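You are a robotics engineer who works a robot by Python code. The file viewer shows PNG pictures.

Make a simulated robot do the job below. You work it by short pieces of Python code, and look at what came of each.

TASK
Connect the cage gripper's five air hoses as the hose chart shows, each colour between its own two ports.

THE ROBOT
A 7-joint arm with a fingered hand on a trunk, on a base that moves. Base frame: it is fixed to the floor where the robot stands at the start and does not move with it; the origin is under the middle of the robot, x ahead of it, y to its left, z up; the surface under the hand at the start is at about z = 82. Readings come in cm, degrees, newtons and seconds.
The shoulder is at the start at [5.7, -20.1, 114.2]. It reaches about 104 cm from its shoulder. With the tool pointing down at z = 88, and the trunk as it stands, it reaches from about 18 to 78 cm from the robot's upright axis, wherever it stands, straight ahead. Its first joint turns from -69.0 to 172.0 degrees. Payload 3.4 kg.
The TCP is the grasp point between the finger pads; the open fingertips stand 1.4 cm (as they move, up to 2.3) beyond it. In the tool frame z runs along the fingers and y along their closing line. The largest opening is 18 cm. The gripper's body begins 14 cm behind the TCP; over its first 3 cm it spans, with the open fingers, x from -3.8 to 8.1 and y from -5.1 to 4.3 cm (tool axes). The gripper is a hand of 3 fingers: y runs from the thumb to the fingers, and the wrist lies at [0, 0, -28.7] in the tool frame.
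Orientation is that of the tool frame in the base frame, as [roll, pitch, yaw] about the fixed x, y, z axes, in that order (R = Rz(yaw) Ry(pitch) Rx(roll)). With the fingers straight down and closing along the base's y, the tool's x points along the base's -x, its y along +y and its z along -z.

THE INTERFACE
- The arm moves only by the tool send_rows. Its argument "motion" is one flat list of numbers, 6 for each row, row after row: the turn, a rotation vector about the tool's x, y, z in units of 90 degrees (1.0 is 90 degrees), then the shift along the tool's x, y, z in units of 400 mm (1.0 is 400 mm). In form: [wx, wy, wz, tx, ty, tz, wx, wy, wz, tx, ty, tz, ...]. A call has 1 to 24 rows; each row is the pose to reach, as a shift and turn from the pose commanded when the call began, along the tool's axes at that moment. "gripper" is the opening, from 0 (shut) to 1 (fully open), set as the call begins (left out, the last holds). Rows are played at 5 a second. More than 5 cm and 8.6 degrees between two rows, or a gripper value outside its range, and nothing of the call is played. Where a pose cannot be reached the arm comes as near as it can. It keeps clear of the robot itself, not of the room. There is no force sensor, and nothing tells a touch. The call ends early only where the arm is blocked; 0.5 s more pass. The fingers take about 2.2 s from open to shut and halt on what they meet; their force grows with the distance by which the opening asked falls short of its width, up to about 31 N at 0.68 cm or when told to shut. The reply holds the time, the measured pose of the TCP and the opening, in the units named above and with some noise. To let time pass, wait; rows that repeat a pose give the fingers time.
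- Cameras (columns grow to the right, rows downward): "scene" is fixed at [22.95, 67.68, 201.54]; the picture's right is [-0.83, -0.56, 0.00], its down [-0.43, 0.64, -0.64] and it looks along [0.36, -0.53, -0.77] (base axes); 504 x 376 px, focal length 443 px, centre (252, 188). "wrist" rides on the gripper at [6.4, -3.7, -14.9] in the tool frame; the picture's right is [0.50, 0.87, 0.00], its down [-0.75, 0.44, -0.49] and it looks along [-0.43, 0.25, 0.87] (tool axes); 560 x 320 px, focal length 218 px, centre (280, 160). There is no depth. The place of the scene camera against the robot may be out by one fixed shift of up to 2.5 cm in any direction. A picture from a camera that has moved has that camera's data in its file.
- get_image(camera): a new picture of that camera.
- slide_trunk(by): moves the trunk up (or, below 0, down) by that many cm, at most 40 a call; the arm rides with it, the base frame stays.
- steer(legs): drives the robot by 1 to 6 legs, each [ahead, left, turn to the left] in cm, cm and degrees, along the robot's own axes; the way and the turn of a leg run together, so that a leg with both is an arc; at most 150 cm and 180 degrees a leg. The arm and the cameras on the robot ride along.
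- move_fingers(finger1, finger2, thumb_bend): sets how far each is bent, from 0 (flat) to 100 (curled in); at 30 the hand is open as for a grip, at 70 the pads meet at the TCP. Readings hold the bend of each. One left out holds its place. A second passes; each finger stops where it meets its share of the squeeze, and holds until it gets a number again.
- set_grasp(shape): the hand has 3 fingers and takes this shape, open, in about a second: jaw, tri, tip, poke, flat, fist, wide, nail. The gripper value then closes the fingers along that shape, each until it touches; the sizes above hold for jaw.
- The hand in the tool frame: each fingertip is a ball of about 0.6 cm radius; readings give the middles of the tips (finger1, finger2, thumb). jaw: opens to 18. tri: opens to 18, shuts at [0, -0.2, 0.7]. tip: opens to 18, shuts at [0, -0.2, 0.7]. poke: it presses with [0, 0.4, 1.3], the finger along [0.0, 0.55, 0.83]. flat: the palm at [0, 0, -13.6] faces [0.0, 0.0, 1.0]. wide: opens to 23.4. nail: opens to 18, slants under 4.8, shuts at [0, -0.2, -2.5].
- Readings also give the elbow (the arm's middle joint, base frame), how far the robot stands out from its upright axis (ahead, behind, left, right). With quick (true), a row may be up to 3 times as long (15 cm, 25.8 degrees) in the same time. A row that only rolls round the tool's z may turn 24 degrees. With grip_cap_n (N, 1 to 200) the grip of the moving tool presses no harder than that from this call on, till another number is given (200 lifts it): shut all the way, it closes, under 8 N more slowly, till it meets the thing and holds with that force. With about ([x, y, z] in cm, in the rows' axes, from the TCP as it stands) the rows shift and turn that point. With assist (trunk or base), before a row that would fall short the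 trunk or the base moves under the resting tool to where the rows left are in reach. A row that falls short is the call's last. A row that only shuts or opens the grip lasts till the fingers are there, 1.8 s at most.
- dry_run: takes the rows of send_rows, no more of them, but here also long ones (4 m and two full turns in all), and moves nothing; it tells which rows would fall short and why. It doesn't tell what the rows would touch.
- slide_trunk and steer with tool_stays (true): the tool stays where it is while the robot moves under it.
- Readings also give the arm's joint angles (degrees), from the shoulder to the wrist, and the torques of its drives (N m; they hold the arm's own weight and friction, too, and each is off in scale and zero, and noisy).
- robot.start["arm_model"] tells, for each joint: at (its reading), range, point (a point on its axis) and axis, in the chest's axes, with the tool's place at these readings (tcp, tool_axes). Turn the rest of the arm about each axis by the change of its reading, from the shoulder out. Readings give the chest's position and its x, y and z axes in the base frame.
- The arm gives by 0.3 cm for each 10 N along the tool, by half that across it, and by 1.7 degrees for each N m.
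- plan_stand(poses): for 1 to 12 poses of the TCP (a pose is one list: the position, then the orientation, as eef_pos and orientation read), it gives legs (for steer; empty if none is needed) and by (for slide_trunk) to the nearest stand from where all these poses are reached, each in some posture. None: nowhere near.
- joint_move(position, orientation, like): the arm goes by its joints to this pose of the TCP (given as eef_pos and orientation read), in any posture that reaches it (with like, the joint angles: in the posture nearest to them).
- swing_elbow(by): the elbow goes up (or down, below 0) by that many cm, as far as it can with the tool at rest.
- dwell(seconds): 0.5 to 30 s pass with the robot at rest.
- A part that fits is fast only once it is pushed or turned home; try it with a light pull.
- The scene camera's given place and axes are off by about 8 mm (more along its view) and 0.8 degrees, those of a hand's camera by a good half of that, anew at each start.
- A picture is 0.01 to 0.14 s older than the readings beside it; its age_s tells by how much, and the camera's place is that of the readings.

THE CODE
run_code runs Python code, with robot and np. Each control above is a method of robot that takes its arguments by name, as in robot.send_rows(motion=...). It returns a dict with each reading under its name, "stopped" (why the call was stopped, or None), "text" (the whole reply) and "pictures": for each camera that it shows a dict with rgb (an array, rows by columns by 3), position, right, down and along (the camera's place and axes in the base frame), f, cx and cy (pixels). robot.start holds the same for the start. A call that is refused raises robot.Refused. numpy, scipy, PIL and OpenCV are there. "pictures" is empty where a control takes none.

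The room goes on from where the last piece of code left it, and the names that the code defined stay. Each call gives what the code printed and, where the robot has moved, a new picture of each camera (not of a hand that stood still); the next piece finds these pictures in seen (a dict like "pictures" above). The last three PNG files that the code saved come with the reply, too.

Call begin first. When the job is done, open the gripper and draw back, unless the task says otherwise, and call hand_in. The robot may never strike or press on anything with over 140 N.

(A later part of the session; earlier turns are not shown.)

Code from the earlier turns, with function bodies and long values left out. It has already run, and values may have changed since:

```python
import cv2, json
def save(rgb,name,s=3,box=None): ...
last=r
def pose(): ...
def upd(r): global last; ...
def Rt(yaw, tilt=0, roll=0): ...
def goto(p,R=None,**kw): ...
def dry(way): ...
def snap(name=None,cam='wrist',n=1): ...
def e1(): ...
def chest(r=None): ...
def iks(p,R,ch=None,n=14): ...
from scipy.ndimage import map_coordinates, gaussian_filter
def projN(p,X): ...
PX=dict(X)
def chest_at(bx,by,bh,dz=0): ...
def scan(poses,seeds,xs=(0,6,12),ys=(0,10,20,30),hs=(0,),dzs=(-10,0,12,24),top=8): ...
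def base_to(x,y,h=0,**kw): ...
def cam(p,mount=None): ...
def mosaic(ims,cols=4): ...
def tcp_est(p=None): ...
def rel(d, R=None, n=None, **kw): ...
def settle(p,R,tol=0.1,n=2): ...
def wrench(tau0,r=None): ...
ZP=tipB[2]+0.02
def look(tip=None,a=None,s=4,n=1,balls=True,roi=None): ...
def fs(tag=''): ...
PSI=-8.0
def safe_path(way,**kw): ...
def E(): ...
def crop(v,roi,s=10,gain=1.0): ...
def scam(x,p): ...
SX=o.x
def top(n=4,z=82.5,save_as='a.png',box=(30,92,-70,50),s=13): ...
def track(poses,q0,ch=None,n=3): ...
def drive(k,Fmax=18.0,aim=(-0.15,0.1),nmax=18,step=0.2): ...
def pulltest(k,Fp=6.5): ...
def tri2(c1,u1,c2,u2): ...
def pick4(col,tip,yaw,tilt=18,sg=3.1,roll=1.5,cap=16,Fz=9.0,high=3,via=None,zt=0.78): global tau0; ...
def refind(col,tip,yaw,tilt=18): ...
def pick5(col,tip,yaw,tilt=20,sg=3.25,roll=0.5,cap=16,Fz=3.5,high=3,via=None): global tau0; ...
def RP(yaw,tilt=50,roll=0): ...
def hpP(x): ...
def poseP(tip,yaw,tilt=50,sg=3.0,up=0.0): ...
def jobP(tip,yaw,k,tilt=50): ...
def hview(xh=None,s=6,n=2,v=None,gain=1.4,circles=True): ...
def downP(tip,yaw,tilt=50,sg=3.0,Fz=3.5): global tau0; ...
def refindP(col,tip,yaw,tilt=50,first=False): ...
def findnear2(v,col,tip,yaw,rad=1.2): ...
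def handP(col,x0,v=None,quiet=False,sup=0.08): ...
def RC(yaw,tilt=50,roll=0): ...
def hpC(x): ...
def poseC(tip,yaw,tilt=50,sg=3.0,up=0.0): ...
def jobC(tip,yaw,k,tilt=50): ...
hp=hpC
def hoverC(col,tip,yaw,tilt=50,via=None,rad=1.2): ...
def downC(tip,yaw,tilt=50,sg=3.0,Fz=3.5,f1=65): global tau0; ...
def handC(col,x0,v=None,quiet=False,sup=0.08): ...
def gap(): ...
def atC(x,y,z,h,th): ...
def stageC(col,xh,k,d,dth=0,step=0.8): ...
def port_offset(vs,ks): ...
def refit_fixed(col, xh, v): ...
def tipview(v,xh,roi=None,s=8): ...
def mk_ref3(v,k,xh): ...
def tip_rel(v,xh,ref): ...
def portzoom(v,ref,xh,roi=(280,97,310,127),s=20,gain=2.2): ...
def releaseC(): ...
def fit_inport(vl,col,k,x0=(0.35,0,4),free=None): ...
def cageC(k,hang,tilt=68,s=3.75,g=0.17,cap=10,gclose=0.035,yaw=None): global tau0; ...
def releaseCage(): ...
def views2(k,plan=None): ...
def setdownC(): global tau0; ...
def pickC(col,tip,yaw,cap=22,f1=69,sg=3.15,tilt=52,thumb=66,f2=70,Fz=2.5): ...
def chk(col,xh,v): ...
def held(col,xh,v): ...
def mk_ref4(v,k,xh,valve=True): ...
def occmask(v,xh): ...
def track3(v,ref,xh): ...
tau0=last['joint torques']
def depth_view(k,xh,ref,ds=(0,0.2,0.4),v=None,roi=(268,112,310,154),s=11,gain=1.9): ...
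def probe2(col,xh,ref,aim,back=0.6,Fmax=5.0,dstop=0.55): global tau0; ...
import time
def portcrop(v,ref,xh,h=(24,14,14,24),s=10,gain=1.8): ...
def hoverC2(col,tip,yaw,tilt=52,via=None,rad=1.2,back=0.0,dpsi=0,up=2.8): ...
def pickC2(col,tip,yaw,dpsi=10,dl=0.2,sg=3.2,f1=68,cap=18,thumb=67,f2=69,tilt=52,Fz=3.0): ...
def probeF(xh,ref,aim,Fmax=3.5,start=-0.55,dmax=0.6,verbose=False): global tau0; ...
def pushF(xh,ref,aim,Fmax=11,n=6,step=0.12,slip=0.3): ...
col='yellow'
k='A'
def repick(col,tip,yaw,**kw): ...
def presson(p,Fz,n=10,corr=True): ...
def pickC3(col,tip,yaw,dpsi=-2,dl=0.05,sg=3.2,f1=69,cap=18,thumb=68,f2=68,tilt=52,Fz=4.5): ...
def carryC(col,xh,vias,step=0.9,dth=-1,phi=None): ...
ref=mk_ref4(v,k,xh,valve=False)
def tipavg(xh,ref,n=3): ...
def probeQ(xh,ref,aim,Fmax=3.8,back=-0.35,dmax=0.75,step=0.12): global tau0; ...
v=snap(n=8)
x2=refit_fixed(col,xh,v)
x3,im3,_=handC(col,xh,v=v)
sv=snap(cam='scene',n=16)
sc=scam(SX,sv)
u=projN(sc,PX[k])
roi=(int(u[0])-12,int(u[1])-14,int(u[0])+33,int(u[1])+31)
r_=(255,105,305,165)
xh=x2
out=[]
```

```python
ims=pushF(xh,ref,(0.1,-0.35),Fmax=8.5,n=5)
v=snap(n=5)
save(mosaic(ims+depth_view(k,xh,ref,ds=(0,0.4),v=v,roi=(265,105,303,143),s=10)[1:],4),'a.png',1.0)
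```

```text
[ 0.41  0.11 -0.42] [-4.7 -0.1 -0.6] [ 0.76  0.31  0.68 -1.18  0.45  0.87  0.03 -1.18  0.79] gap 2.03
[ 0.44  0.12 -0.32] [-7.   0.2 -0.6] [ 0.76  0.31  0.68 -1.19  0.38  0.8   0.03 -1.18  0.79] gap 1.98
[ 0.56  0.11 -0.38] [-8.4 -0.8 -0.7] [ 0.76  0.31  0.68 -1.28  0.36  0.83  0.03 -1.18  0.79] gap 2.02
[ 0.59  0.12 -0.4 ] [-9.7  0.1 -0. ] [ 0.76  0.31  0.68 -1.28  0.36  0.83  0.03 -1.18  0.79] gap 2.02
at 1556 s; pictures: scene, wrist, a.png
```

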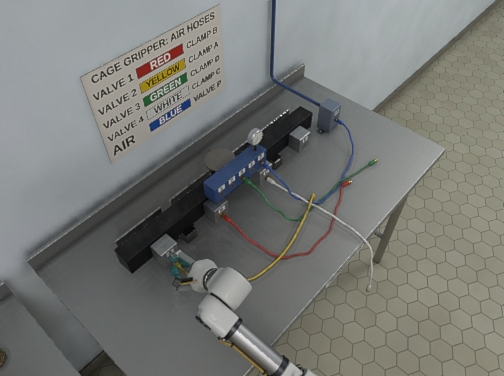

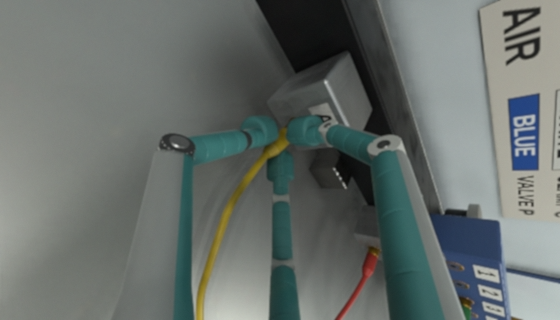

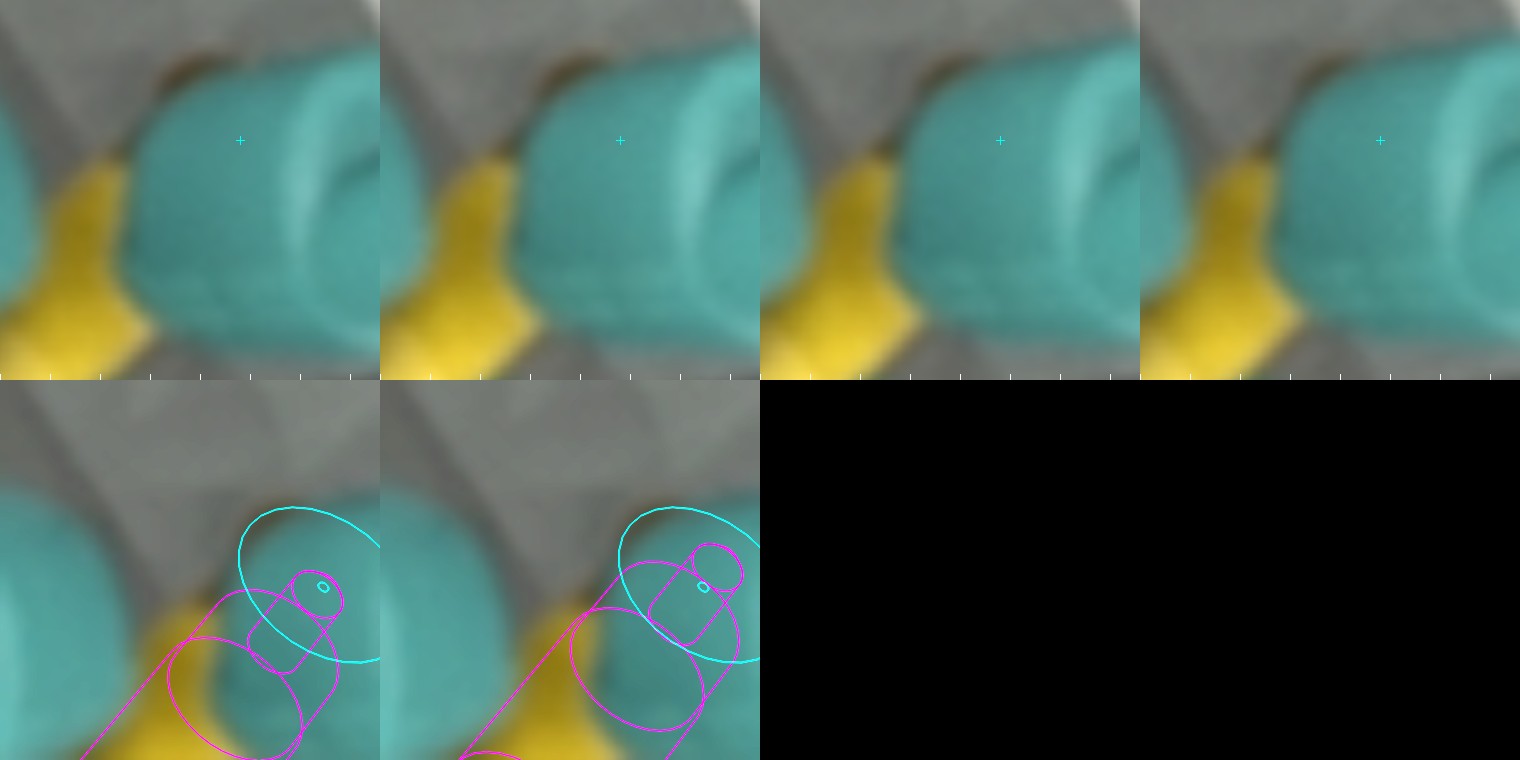

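```python
rel(-0.15*e1()+[0,0,0.1]);releaseC()
upd(robot.send_rows(motion=[0]*6,gripper=0.24))
hv=views2(k);hang,ims=fit_inport(hv,col,k);print(hang)
save(mosaic(ims,2),'a.png',1.1)
```

```text
[77.66, 25.39, 88.27] [69.0, 63.0, 63.0] [[0.76, 0.31, 0.68], [-1.94, 1.15, 0.83], [0.04, -2.26, 0.78]] 1.25 F [ 2.39 -1.24 -0.91]
depth 0.41 yaw -1.4 pitch 10.8 port offset [0. 0. 0.]
[80.49 24.78 87.52 -9.4  10.78]
at 1563 s; pictures: scene, wrist, a.png
```

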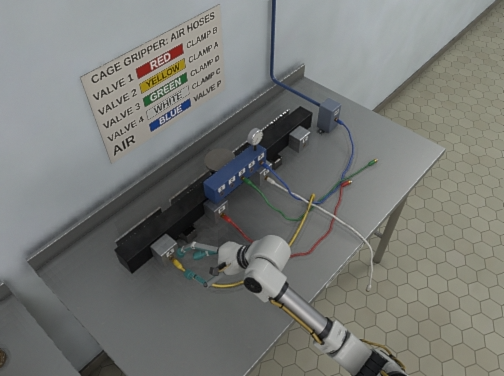

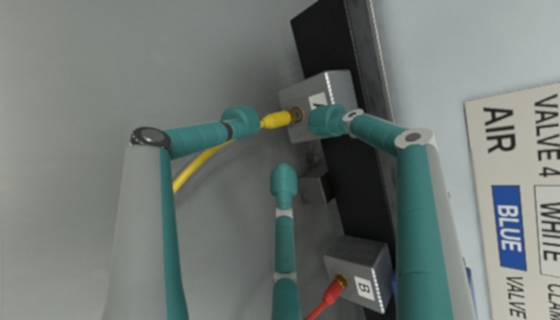

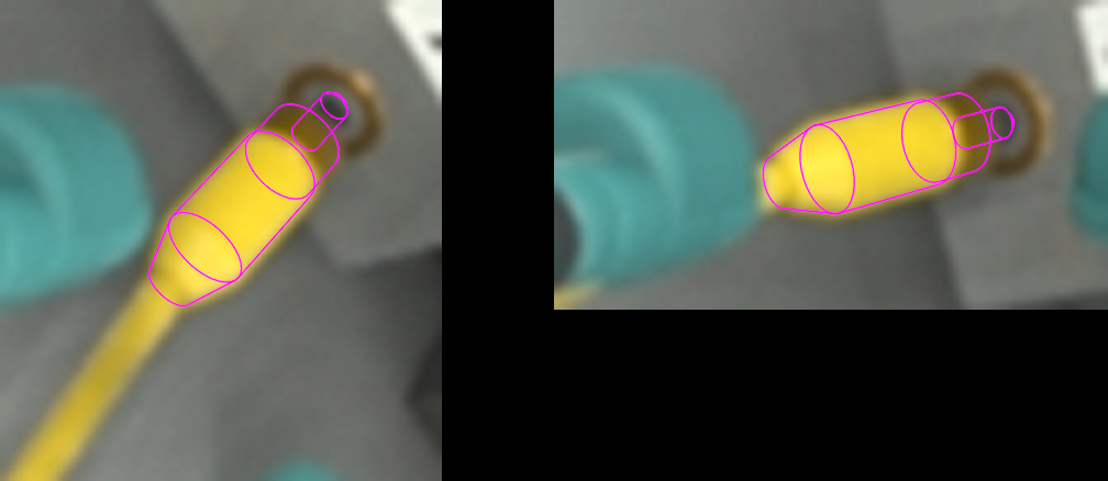

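```python
ims=cageC(k,hang)
save(mosaic(ims,3),'a.png',1.0)
```

```text
[ 0.01 -0.03 -0.05]
 [76.14, 25.32, 87.14] [69.0, 69.0, 67.0] [[0.95, 0.44, 0.53], [-0.86, 0.63, 0.56], [0.01, -1.18, 0.55]] 1.35 F [-2.14 -0.41  1.05]
at 1573 s; pictures: scene, wrist, a.png
```

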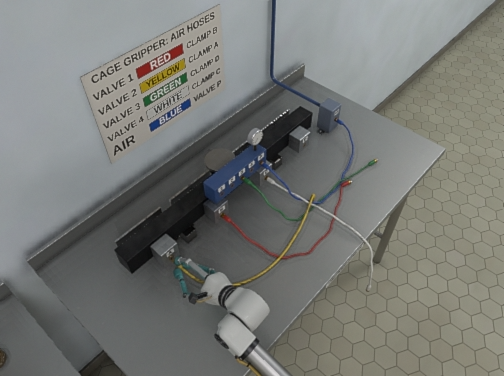

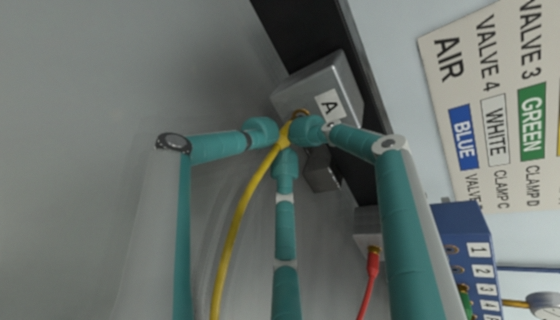

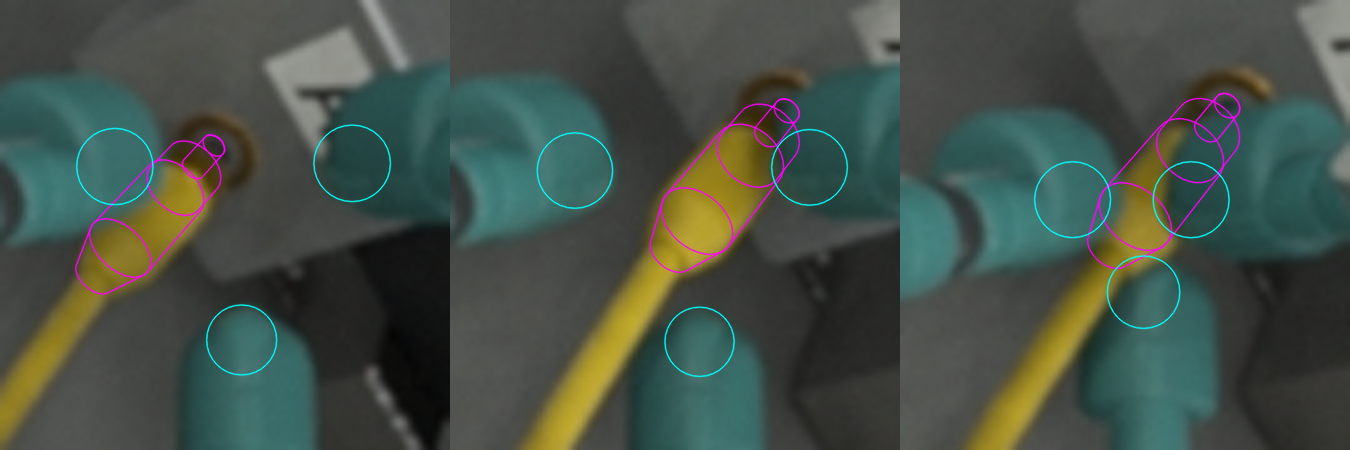

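```python
ims=drive(k,aim=(-0.15,0.15))
save(mosaic(ims,6),'a.png',1.0)
```

```text
centre [-3.44 -0.05 -0.68] r 1.07 F [-2.1 -0.7  1. ] [ 0.95  0.44  0.53 -0.86  0.63  0.56  0.01 -1.18  0.55]
centre [-3.49 -0.04 -0.54] r 1.04 F [-2.2 -0.6 -0.5] [ 0.8   0.46  0.57 -0.86  0.63  0.56  0.01 -1.18  0.55]
centre [-3.56 -0.18 -0.4 ] r 1.02 F [-3.8 -0.2 -1.6] [ 0.68  0.43  0.58 -0.86  0.63  0.56  0.01 -1.18  0.55]
centre [-3.52 -0.13 -0.24] r 1.02 F [-3.4 -0.8 -2.2] [ 0.68  0.43  0.58 -0.86  0.63  0.56  0.01 -1.18  0.55]
centre [-3.5  -0.16 -0.08] r 1.02 F [-6.9 -0.1 -2.1] [ 0.68  0.43  0.58 -0.86  0.63  0.56  0.01 -1.18  0.55]
centre [-3.36 -0.16  0.26] r 1.02 F [-7.6 -0.8 -2.3] [ 0.68  0.43  0.58 -0.86  0.63  0.56  0.01 -1.18  0.55]
centre [-3.24 -0.13  0.19] r 1.02 F [-9.4 -0.1 -1.7] [ 0.68  0.43  0.58 -0.86  0.63  0.56  0.01 -1.18  0.55]
centre [-3.19 -0.09  0.15] r 1.02 F [-14.7   0.1  -1.2] [ 0.68  0.43  0.58 -0.86  0.63  0.56  0.01 -1.18  0.55]
centre [-2.98 -0.01  0.12] r 0.96 F [-12.    0.3  -1.2] [ 0.71  0.35  0.66 -0.85  0.47  0.63  0.01 -1.18  0.55]
centre [-2.77 -0.17  0.19] r 1.02 F [-13.3   1.   -1.2] [ 0.71  0.35  0.66 -0.93  0.6   0.6   0.01 -1.18  0.55]
centre [-2.7  -0.18  0.04] r 1.02 F [-17.4   1.7  -1.2] [ 0.71  0.35  0.66 -0.91  0.54  0.57  0.05 -1.22  0.61]
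centre [-2.7  -0.11  0.02] r 1.02 F [-21.3   1.   -1.1] [ 0.66  0.28  0.45 -0.91  0.54  0.57  0.05 -1.22  0.61]
at 1580 s; pictures: scene, wrist, a.png
```

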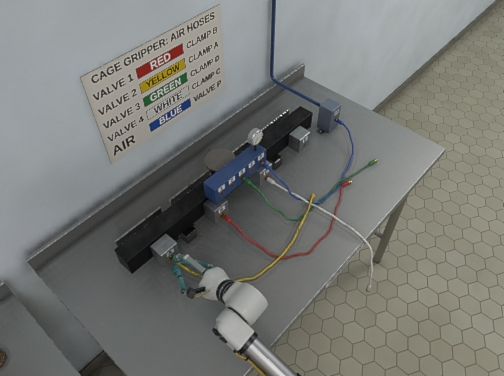

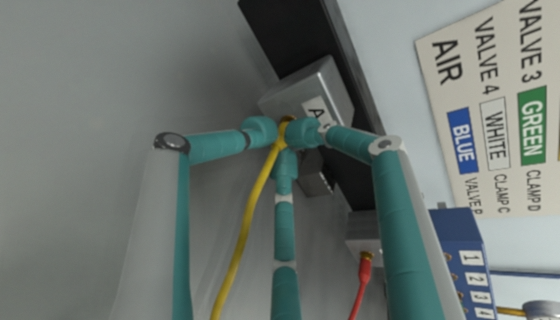

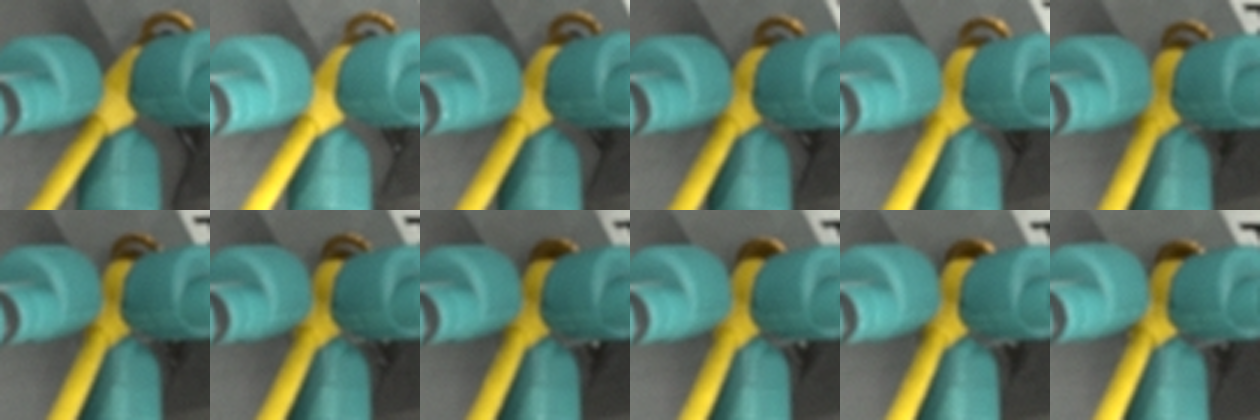

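```python
pulltest(k,Fp=5);releaseCage()
hv=views2(k);hang,ims=fit_inport(hv,col,k,(0.8,0,2));print(hang)
save(mosaic(ims,2),'b.png',1.0)
safe_path([(PX[k]+E().T@np.array([-14,8,20]),RC(PSI,50))],step=2.5)
top()
```

```text
pull [-2.85 -0.11  0.11] F [-3.7  0.6 -3.8]
pull [-2.82 -0.08  0.13] F [-1.3  1.1 -3.5]
pull [-3.06 -0.15  0.1 ] F [-1.1  0.5 -0.8]
pull [-3.12 -0.27  0.28] F [ 2.8 -0.1 -0.8]
pull [-3.22 -0.26  0.2 ] F [ 1.1 -0.1  0.3]
pull [-3.46 -0.31  0.07] F [ 3.6  0.1 -0.6]
depth 1.36 yaw 4.7 pitch 6.2 port offset [0. 0. 0.]
[81.44 24.77 87.59 -3.32  6.17]
at 1593 s; pictures: scene, wrist, b.png, a.png
```

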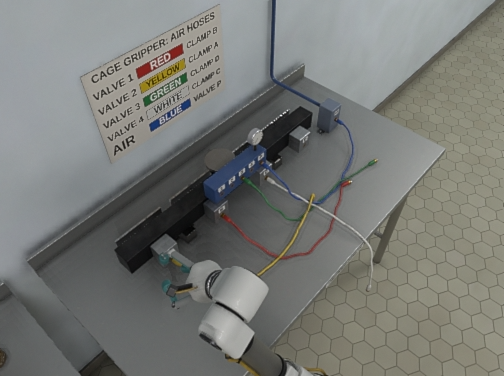

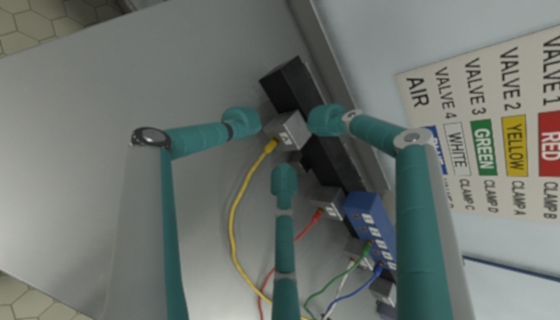

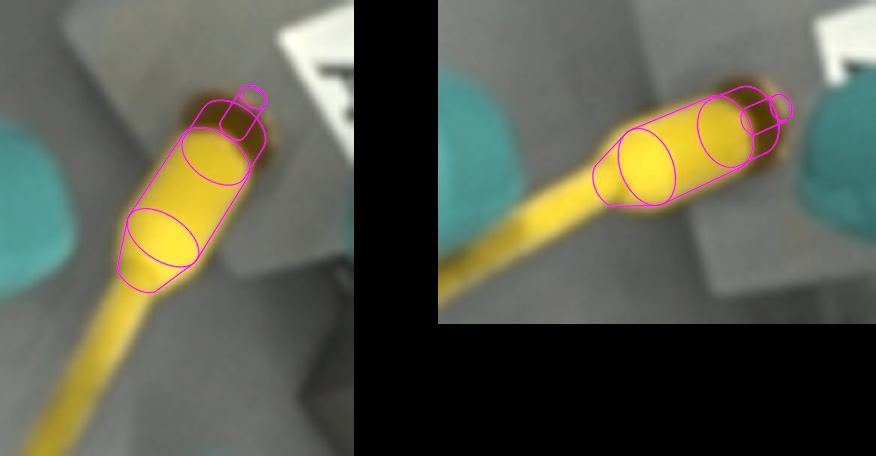

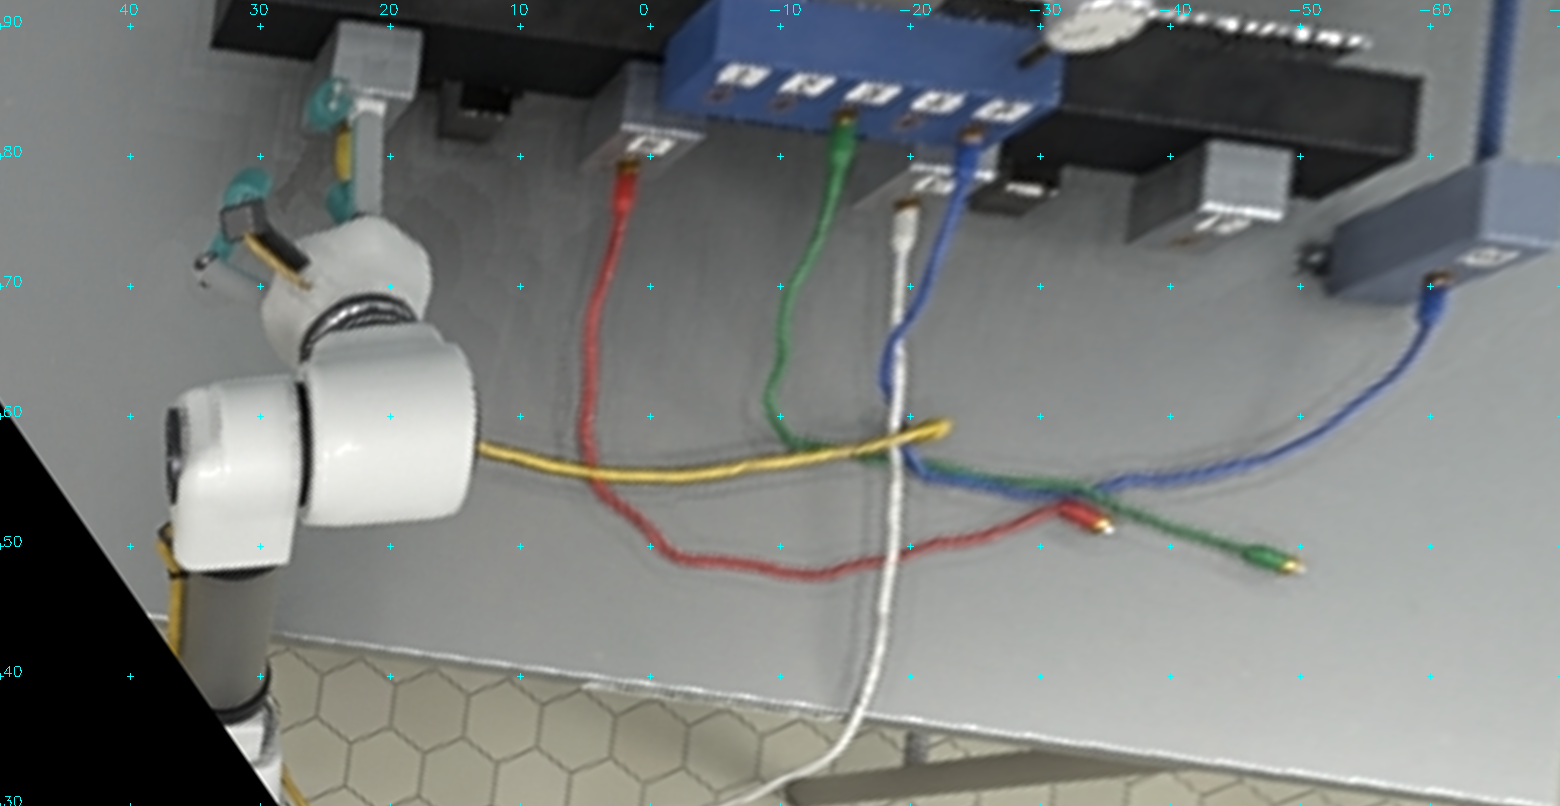

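```python
print([ (j['range']) for j in robot.start['arm_model']['joints']] if 'joints' in robot.start['arm_model'] else robot.start['arm_model'])
def jobR(tip,yaw,k,tilt=52):
    p,R=poseC(tip,yaw,tilt)
    mid=(np.array(tip)+PX[k]-8*e1())/2;mid[2]=PX[k][2]-2
    return [(p+[0,0,8],R),(p,R),(p+[0,0,5],R),(mid,RC((yaw+PSI)/2,tilt-5)),(PX[k]-10*e1()+[0,0,1],RC(PSI-5,45)),(PX[k]-2*e1()+[0,0,1],RC(PSI,42)),(PX[k]-2*e1()+[0,0,1],RC(PSI,52)),(PX[k]-4*e1(),RC(PSI,68))]
job=jobR(np.array([58,-24,ZP]),-80,'2')
ch=chest_at(0,20,0,0);sol=iks(*job[1],ch=ch,n=30)
for s in sol[:8]: print(s)
```

```text
{'at': [13.31, 130.31, 10.52, 103.37, -47.02, 95.13, 107.05], 'range': [[-66.0, 170.0], [-23.0, 147.0], [-147.0, 147.0], [2.0, 144.0], [-164.0, 164.0], [-115.0, 115.0], [-172.0, 172.0]], 'point': [[1.74, -12.01, 0.1], [1.74, -19.5, 0.14], [0.0, -28.26, 7.45], [-1.1, -48.33, 25.67], [9.73, -47.3, 30.27], [30.37, -33.9, 34.96], [31.07, -33.96, 29.51]], 'axis': [[-0.0007, -1.0, 0.0052], [-0.9726, -0.0006, -0.2324], [-0.1508, -0.7592, 0.6332], [-0.3514, 0.6399, 0.6835], [0.9339, 0.2917, 0.207], [-0.2885, 0.9564, -0.0463], [0.1271, -0.0096, -0.9918]], 'slides': [False, False, False, False, False, False, False], 'tcp': [34.02, -34.18, 6.48], 'tool_axes': [[-0.9919, 0.0014, -0.1271], [0.0026, 1.0, -0.0094], [0.1271, -0.0096, -0.9918]]}
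[  89.07   35.92 -120.06   82.51 -127.16   94.28   16.51]
[  84.35   39.84 -123.9   100.52   49.47  -99.59 -146.28]
[ 22.23  -8.83   2.41  81.75 -59.78 -88.87 133.55]
[ 20.79  -9.64  12.55 101.71 120.27  89.12 -67.58]
at 1593 s; pictures: none, as the robot has not moved
```

```python
seeds=[last['joint angles'],[23,44.6,-20,96,34,-52,78],[22,-8.8,2.4,82,-60,-89,133],[89,36,-120,82,-127,94,16],[21,-9,12,101,120,89,-67]]
t0=time.time()
print('yellow');res=scan(job,seeds,xs=(0,6),ys=(25,40,55),dzs=(-10,0,10),top=8);print(time.time()-t0)
```

```text
yellow
28 (0, 55, 0, 10) [ 37.23  14.26  34.56  38.6  -60.52 -47.36 132.52] [ 16.41  22.72  13.59  81.88  31.29 -34.94  46.16] [ 26.47  23.82 108.07] [ 14.86  19.51 103.24]
28 (0, 55, 0, 0) [ 38.06  11.8   34.36  56.83 -52.   -58.58 115.47] [ 18.88  25.46  14.45  92.18  27.83 -47.37  53.39] [27.15 25.42 98.05] [16.03 17.81 94.56]
27 (0, 55, 0, 10) [ 38.1   13.38  37.84  38.33 -63.55 -46.22 131.87] [ 16.58  22.33  14.09  81.89  31.35 -35.26  45.49] [ 26.89  24.24 108.26] [ 14.98  19.73 103.18]
27 (0, 55, 0, 0) [ 39.52  10.29  37.97  56.47 -55.11 -56.82 114.08] [ 19.22  24.75  15.15  92.17  27.76 -47.87  52.4 ] [27.9  26.24 98.44] [16.27 18.2  94.45]
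27 (0, 55, 0, 0) [ 39.93   9.89  38.97  56.37 -55.97 -56.33 113.71] [ 19.32  24.54  15.35  92.16  27.74 -48.01  52.12] [28.11 26.46 98.56] [16.34 18.32 94.42]
27 (0, 55, 0, 10) [ 38.25  13.24  38.39  38.28 -64.05 -46.03 131.76] [ 16.61  22.27  14.17  81.9   31.36 -35.31  45.37] [ 26.96  24.31 108.29] [ 15.    19.76 103.18]
27 (6, 55, 0, 10) [ 28.95   9.48  39.78  55.79 -54.54 -48.77 121.23] [  4.96  26.    14.08  92.58  31.22 -34.03  53.35] [ 28.34  26.7  104.19] [ 13.96  17.51 102.47]
27 (6, 55, 0, 10) [ 29.96   8.58  42.15  55.58 -56.42 -47.64 120.26] [  5.05  25.81  14.28  92.6   31.3  -34.2   53.02] [ 28.88  27.19 104.4 ] [ 14.01  17.62 102.43]
13.255719900131226
at 1593 s; pictures: none, as the robot has not moved
```

```python
base_to(0,50);print(last['robot x, y, heading'],last['eef_pos'])
col='yellow';k='2'
safe_path([(np.array([60,5,104.]),RC(-40,50)),(np.array([58,-10,96.]),RC(-80,50))],step=2.2,astep=6)
va=snap(n=3);print(last['joint angles'])
safe_path([(np.array([53,-14,95.]),RC(-65,45))],step=2.0,astep=6)
vb=snap(n=3)
save(np.clip(va['rgb']*1.3,0,255),'a.png',2.5);save(np.clip(vb['rgb']*1.3,0,255),'b.png',2.5)
```

```text
[0.04, 50.14, 0.1] [66.71, 25.49, 107.71]
off target [58.17 -8.94 96.5 ] [ 58. -10.  96.]
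[32.5, 12.1, 6.6, 87.8, -39.5, -96.1, 116.4]
off target [ 52.79 -15.78  93.94] [ 53. -14.  95.]
at 1601 s; pictures: scene, wrist, a.png, b.png
```

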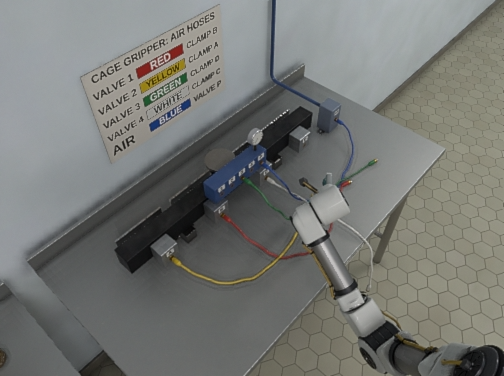

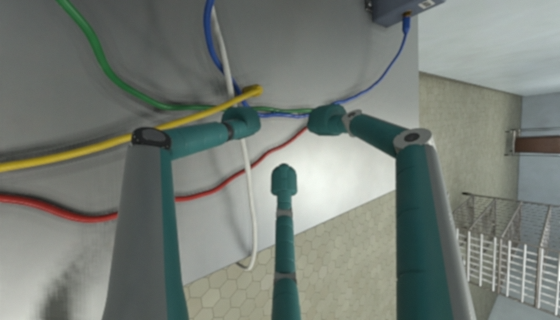

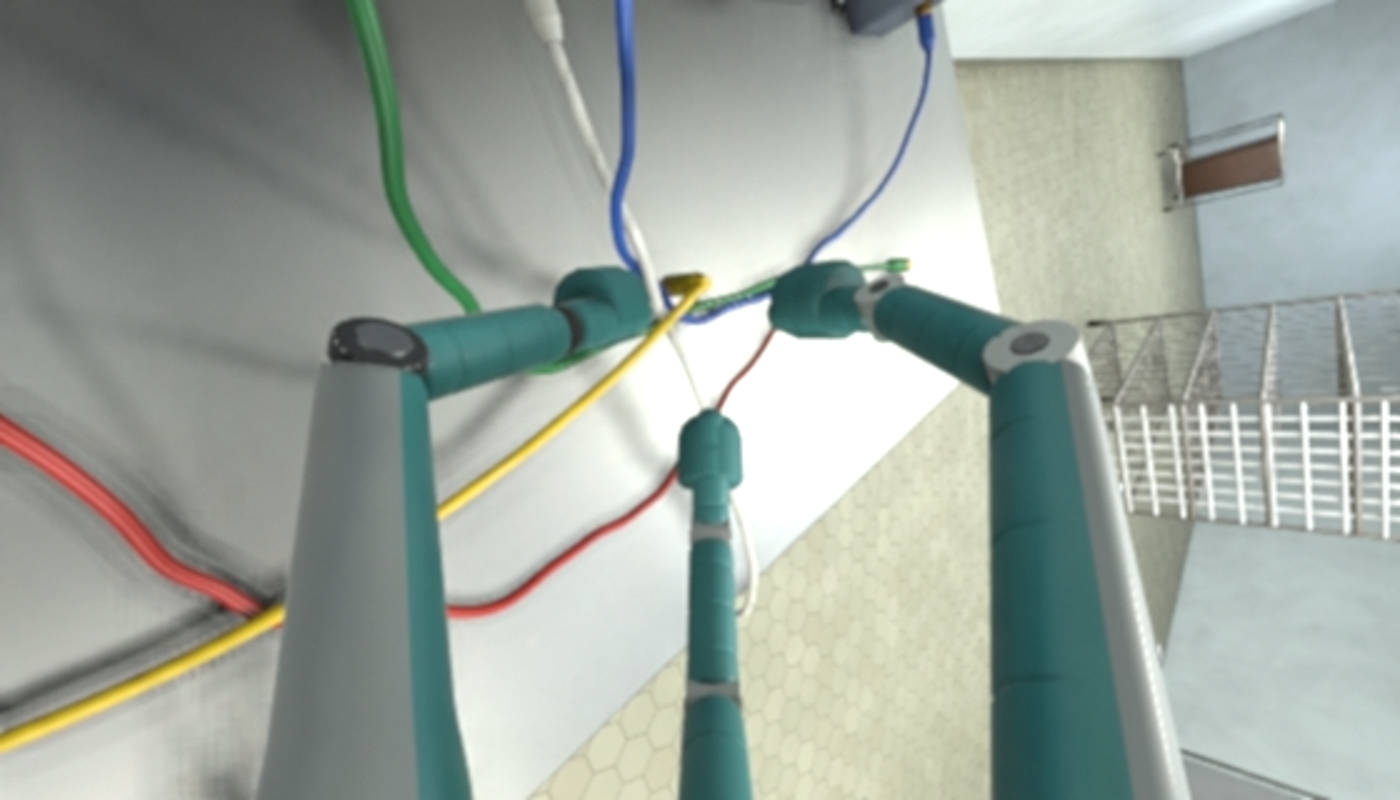

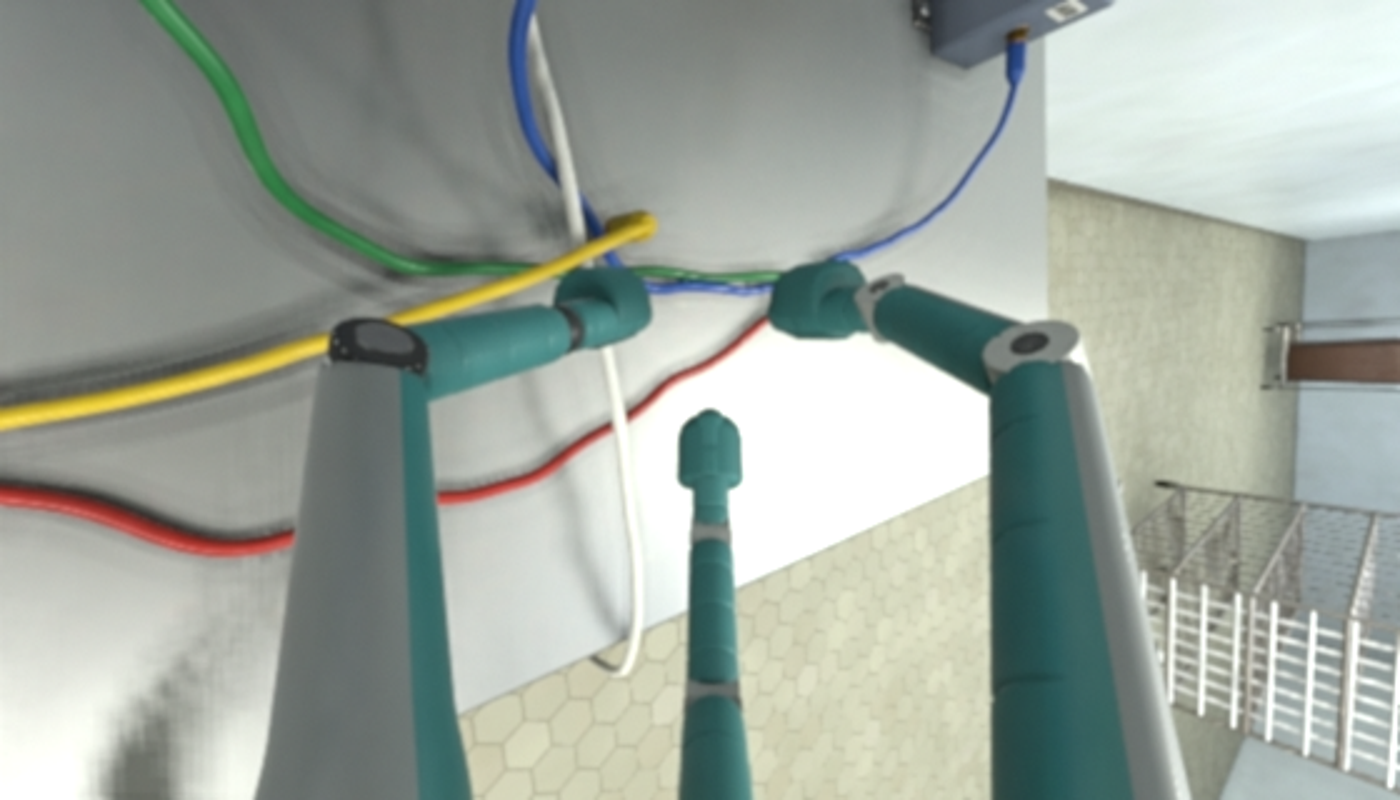

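```python
ca,cb=cam(va),cam(vb)
Xk=tri2(ca,(281.5,113),cb,(260.5,89.5));Xn=tri2(ca,(266,114.5),cb,(242.5,91))
print('kink',Xk,'nose',Xn)
print('white',tri2(ca,(263,125),cb,(233.5,99)))
goto(np.array([54,-17,97.]),RC(-40,25),step=1.5,astep=4);settle(np.array([54,-17,97.]),RC(-40,25));vc=snap(n=3)
def zo(v,X,h=30,s=7):
    u=projN(cam(v),X).astype(int);r=(max(u[0]-h,0),max(u[1]-h,0),u[0]+h,u[1]+h);print(r);return crop(v,r,s,1.3)
save(mosaic([zo(v,Xk[0]) for v in (va,vb,vc)],3),'a.png',1.2)
```

```text
kink (array([ 58.14, -19.96,  85.94]), np.float64(0.07561905106717473)) nose (array([ 58.7 , -19.26,  83.45]), np.float64(0.15122255105003948))
white (array([ 57.74, -17.35,  84.16]), np.float64(0.002713001220774341))
(np.int64(251), np.int64(82), np.int64(311), np.int64(142))
(np.int64(230), np.int64(59), np.int64(290), np.int64(119))
(np.int64(250), np.int64(71), np.int64(310), np.int64(131))
at 1606 s; pictures: scene, wrist, a.png
```

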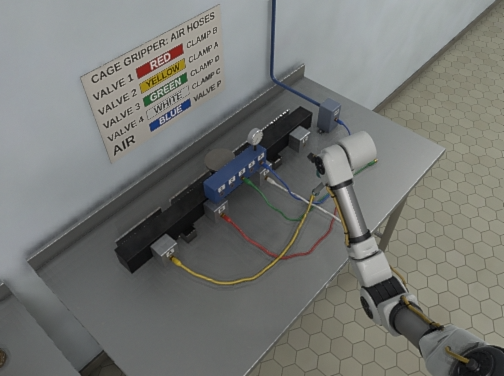

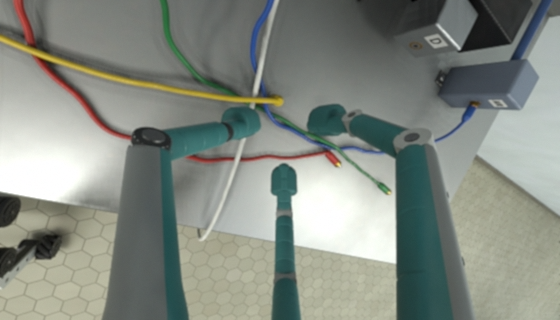

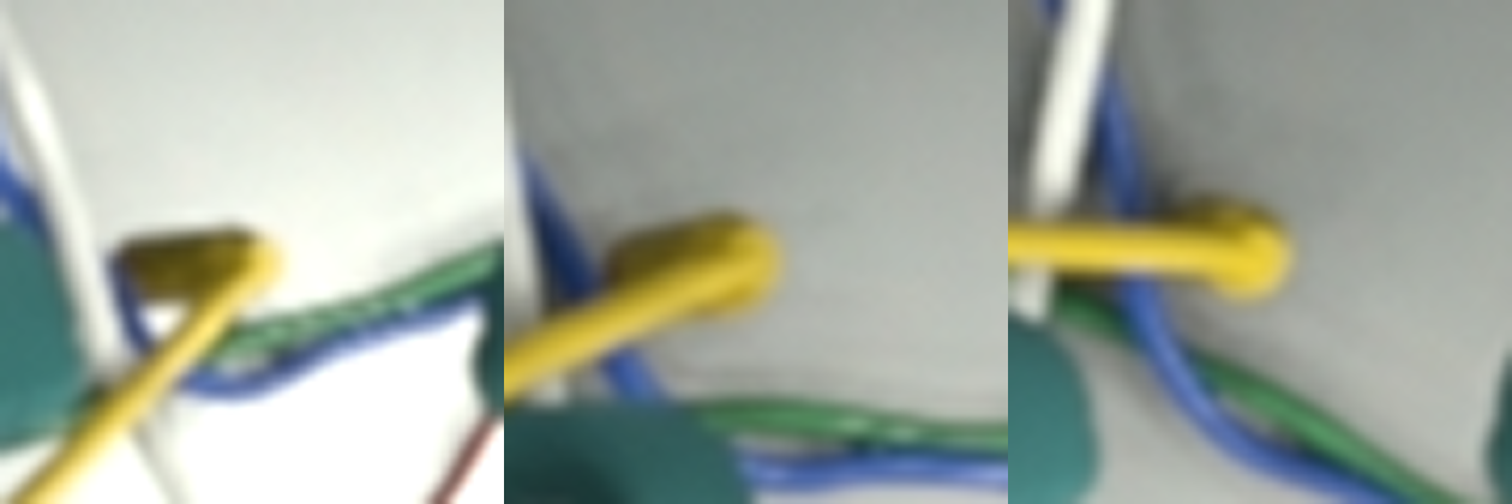

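```python
def cscore(rgb,col):
    rgb=rgb.astype(np.float32);s=rgb.sum(-1)+30;r,g_,b=[rgb[...,i]/s for i in range(3)]
    return {'yellow':np.minimum(r,g_)-b,'red':r-np.maximum(g_,b),'green':g_-np.maximum(r,b*1.1),'blue':b-np.maximum(r,g_*1.1)}[col]
def hosept(vl,col,c,u,w,h=2.5):
    s=np.arange(-h,h,0.05);A,B=np.meshgrid(s,s);P=np.array(c)+A[...,None]*np.array(u)+B[...,None]*np.array(w)
    tot=np.ones(A.shape)
    for v in vl:
        S=cv2.GaussianBlur(np.clip(cscore(v['rgb'],col),0,None),(0,0),1.2);U=projN(cam(v) if 'tips' in v and v['rgb'].shape[1]==560 else scam(SX,v),P)
        tot*=map_coordinates(S,[U[...,1]-.5,U[...,0]-.5],order=1)
    i=np.unravel_index(tot.argmax(),tot.shape);return P[i],tot[i]**(1/len(vl))
for y in (-5,-9,-11,-13,-15,-17): print(hosept([va,vb,vc],'yellow',[57,y,84],[1,0,0],[0,0,1]))
G=np.array([57.4,-13,84.9])
print(dry([(G+[0,0,8],Rt(100,0)),(G,Rt(100,0)),(G+[-5,10,7],Rt(95,0)),(G+[-5,11,0],Rt(95,0))]))
print(track([(pose()),(G+[0,0,8],Rt(100,0)),(G,Rt(100,0))],last['joint angles'],chest()))
print(track([(pose()),(G+[0,0,8],RC(10,0)),(G+[0,0,8],Rt(-80,0)),(G,Rt(-80,0))],last['joint angles'],chest()))
```

```text
(array([55.5, -5. , 84.2]), np.float64(0.2076089791705317))
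(array([56.  , -9.  , 85.15]), np.float64(0.1898202817210074))
(array([ 56.2 , -11.  ,  85.25]), np.float64(0.2166923747887322))
(array([ 56.5 , -13.  ,  85.25]), np.float64(0.2016431219982251))
(array([ 56.95, -15.  ,  85.65]), np.float64(0.20804626314817062))
(array([ 57.4, -17. ,  85.6]), np.float64(0.20104291899102542))
every row is in reach
fingertips at the last pose, as now bent (base frame): [[51.1, -4.5, 84.1], [50.7, 0.3, 84.2], [55.1, -1.7, 84.0]]
([array([  25.61,   44.76,   11.83,   94.84,   28.14, -103.99,   87.71]), array([  54.46,   34.96,    4.4 ,   56.29,   18.09, -114.18,  145.95]), array([ 66.65,  17.37,  54.31,  39.37, -41.77, -95.16, 123.39])], np.float64(0.8208755441354612), np.float64(9.016855650681445e-14))
([array([  25.61,   44.76,   11.83,   94.84,   28.14, -103.99,   87.71]), array([ 67.73,  62.29, -58.47,  65.34,  75.89, -94.57,  49.36]), array([ 79.65,  64.64, -78.69,  65.7 ,  85.17, -88.42,  -9.5 ]), array([ 71.71,  62.02, -78.27,  61.65,  84.68, -80.49, -10.99])], np.float64(11.010236328298461), np.float64(9.016855650681445e-14))
at 1606 s; pictures: scene, wrist
```

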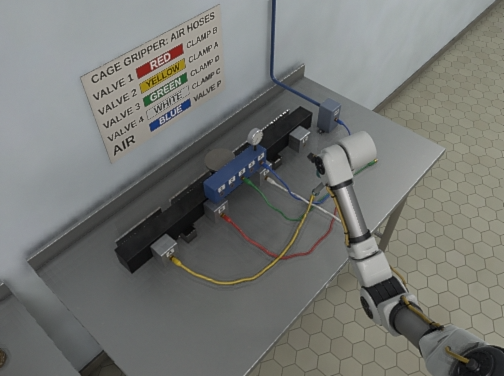

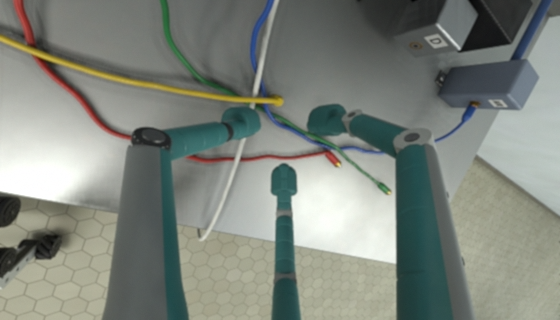

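```python
G=np.array([56.55,-13,85.35]);R=Rt(99,-30);off=np.array([0,-0.1,0.72])
upd(robot.send_rows(motion=[0]*6,gripper=0.2,grip_cap_n=10))
p=G-R@off
print(track([pose(),(p+[0,0,8],R),(p,R),(p+[-5,10,6],R),(p+[-5,11,-2],R)],last['joint angles'],chest()))
safe_path([(p+[0,0,8],R)],step=1.2,astep=4);print(settle(p+[0,0,8],R))
goto(p+[0,0,3],R,step=1);settle(p+[0,0,3],R);v1=snap(n=2)
print(hosept([va,vb,vc,v1],'yellow',[57,-13,85],[1,0,0],[0,0,1]))
goto(p,R,step=0.7);print(settle(p,R))
save(mosaic([look(s=5)],1),'a.png',1.3)
```

```text
([array([  25.45,   45.02,   11.71,   94.92,   28.45, -103.88,   87.95]), array([ 49.16,   4.28,  33.59,  77.29, -44.21, -95.02, 125.87]), array([ 54.06,  -5.08,  54.69,  71.43, -59.55, -75.89, 122.  ]), array([ 45.89, -15.09,  41.26,  94.94, -58.5 , -91.58, 119.05]), array([ 35.32, -13.1 ,  35.86,  92.14, -50.69, -88.71, 128.77])], np.float64(7.91365962308606), np.float64(1.1818506857195423e-13))
[-0.08 -0.03  0.  ]
(array([ 56.5, -13. ,  85.2]), np.float64(0.2086113631896631))
[ 0.   -0.06 -0.01]
at 1616 s; pictures: scene, wrist, a.png
```

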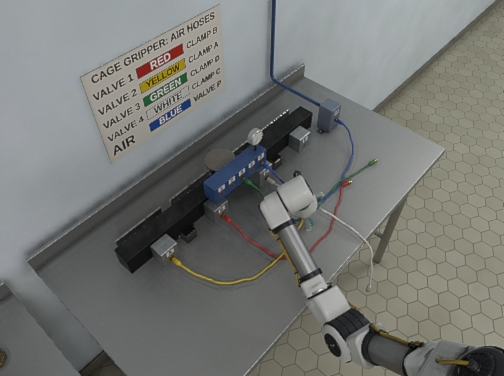

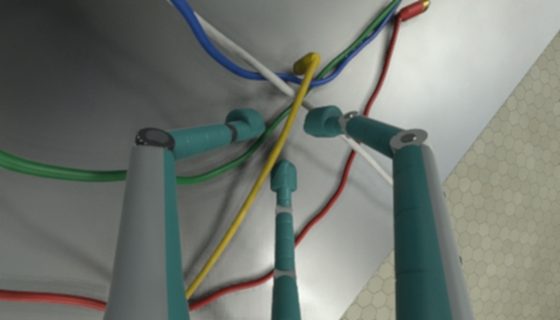

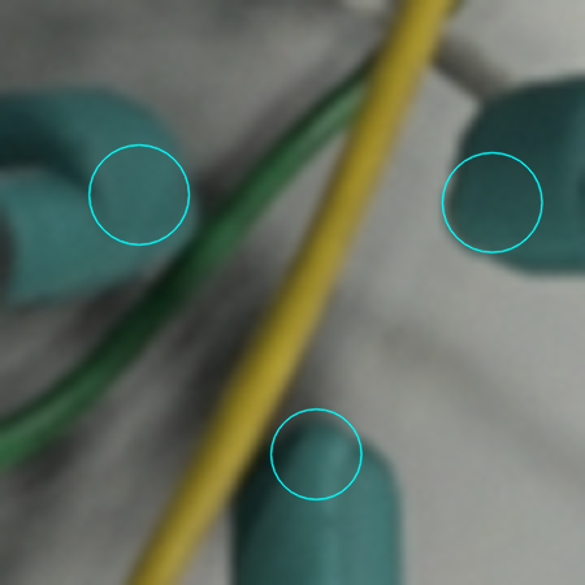

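```python
rel([0,0,-0.3]);tau0=last['joint torques']
upd(robot.send_rows(motion=[0]*18,gripper=0.0,grip_cap_n=10));upd(robot.dwell(seconds=0.6));fs()
i1=look(s=4)
rel([0,0,2],step=0.5);i2=look(s=4);fs()
rel([0,0,3.5],step=0.7);i3=look(s=4);fs()
save(mosaic([i1,i2,i3],3),'a.png',1.2)
```

```text
[56.44, -12.81, 85.74] [68.0, 70.0, 70.0] [[0.76, 0.55, 0.76], [-0.37, 0.33, 0.62], [0.02, -0.58, 0.76]] 0.0 F [ 0.05 -0.18 -0.25]
 [56.41, -12.82, 87.7] [69.0, 70.0, 70.0] [[0.76, 0.55, 0.76], [-0.37, 0.33, 0.62], [0.02, -0.58, 0.76]] 0.0 F [-0.55  0.41 -1.44]
 [56.31, -12.75, 91.34] [69.0, 70.0, 70.0] [[0.76, 0.55, 0.76], [-0.37, 0.33, 0.62], [0.02, -0.58, 0.76]] 0.0 F [ 0.17 -0.62 -1.12]
at 1623 s; pictures: scene, wrist, a.png
```

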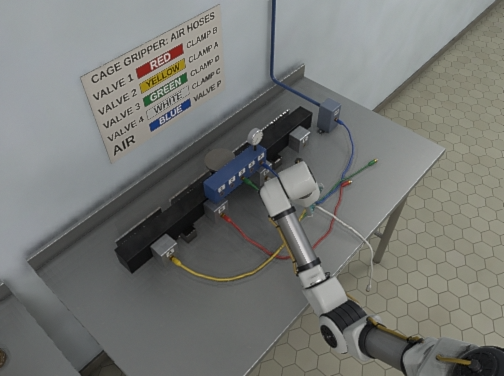

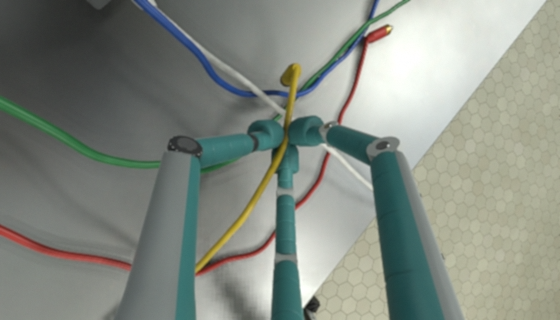

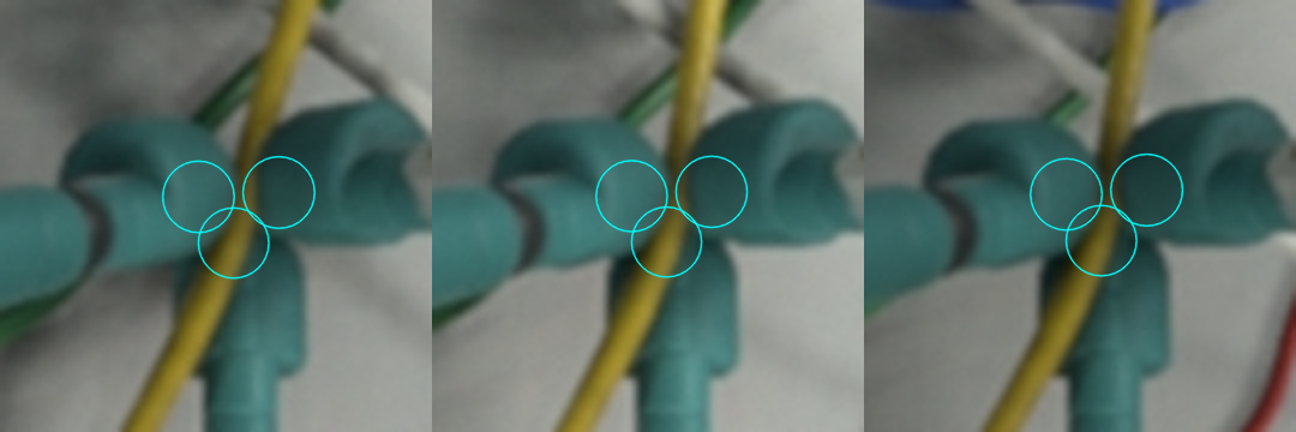

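```python
def tailpos(v,uv,G,L):
    c=cam(v);d=c['along']+c['right']*(uv[0]-280)/c['f']+c['down']*(uv[1]-160)/c['f'];d/=np.linalg.norm(d)
    o=c['position']-G;b=o@d;disc=b*b-(o@o-L*L)
    return [c['position']+d*(-b+s*np.sqrt(max(disc,0))) for s in (-1,1)]
v=snap();pe,Re=tcp_est(v);print(tailpos(v,(296,67),pe+Re@off,7.15))
rel([0,0,1.0]);rel([-2,4,0],step=0.8);rel([-2.3,3.5,0],step=0.8);upd(robot.dwell(seconds=1.0))
v=snap(n=2);save(v['rgb'],'a.png',2.5);print(last['eef_pos'],last['joint angles'])
```

```text
[array([ 59.12, -15.14,  96.88]), array([ 58.77, -19.34,  88.54])]
[52.18, -5.19, 92.2] [36.9, 0.4, 24.0, 94.9, -40.4, -105.2, 130.2]
at 1630 s; pictures: scene, wrist, a.png
```

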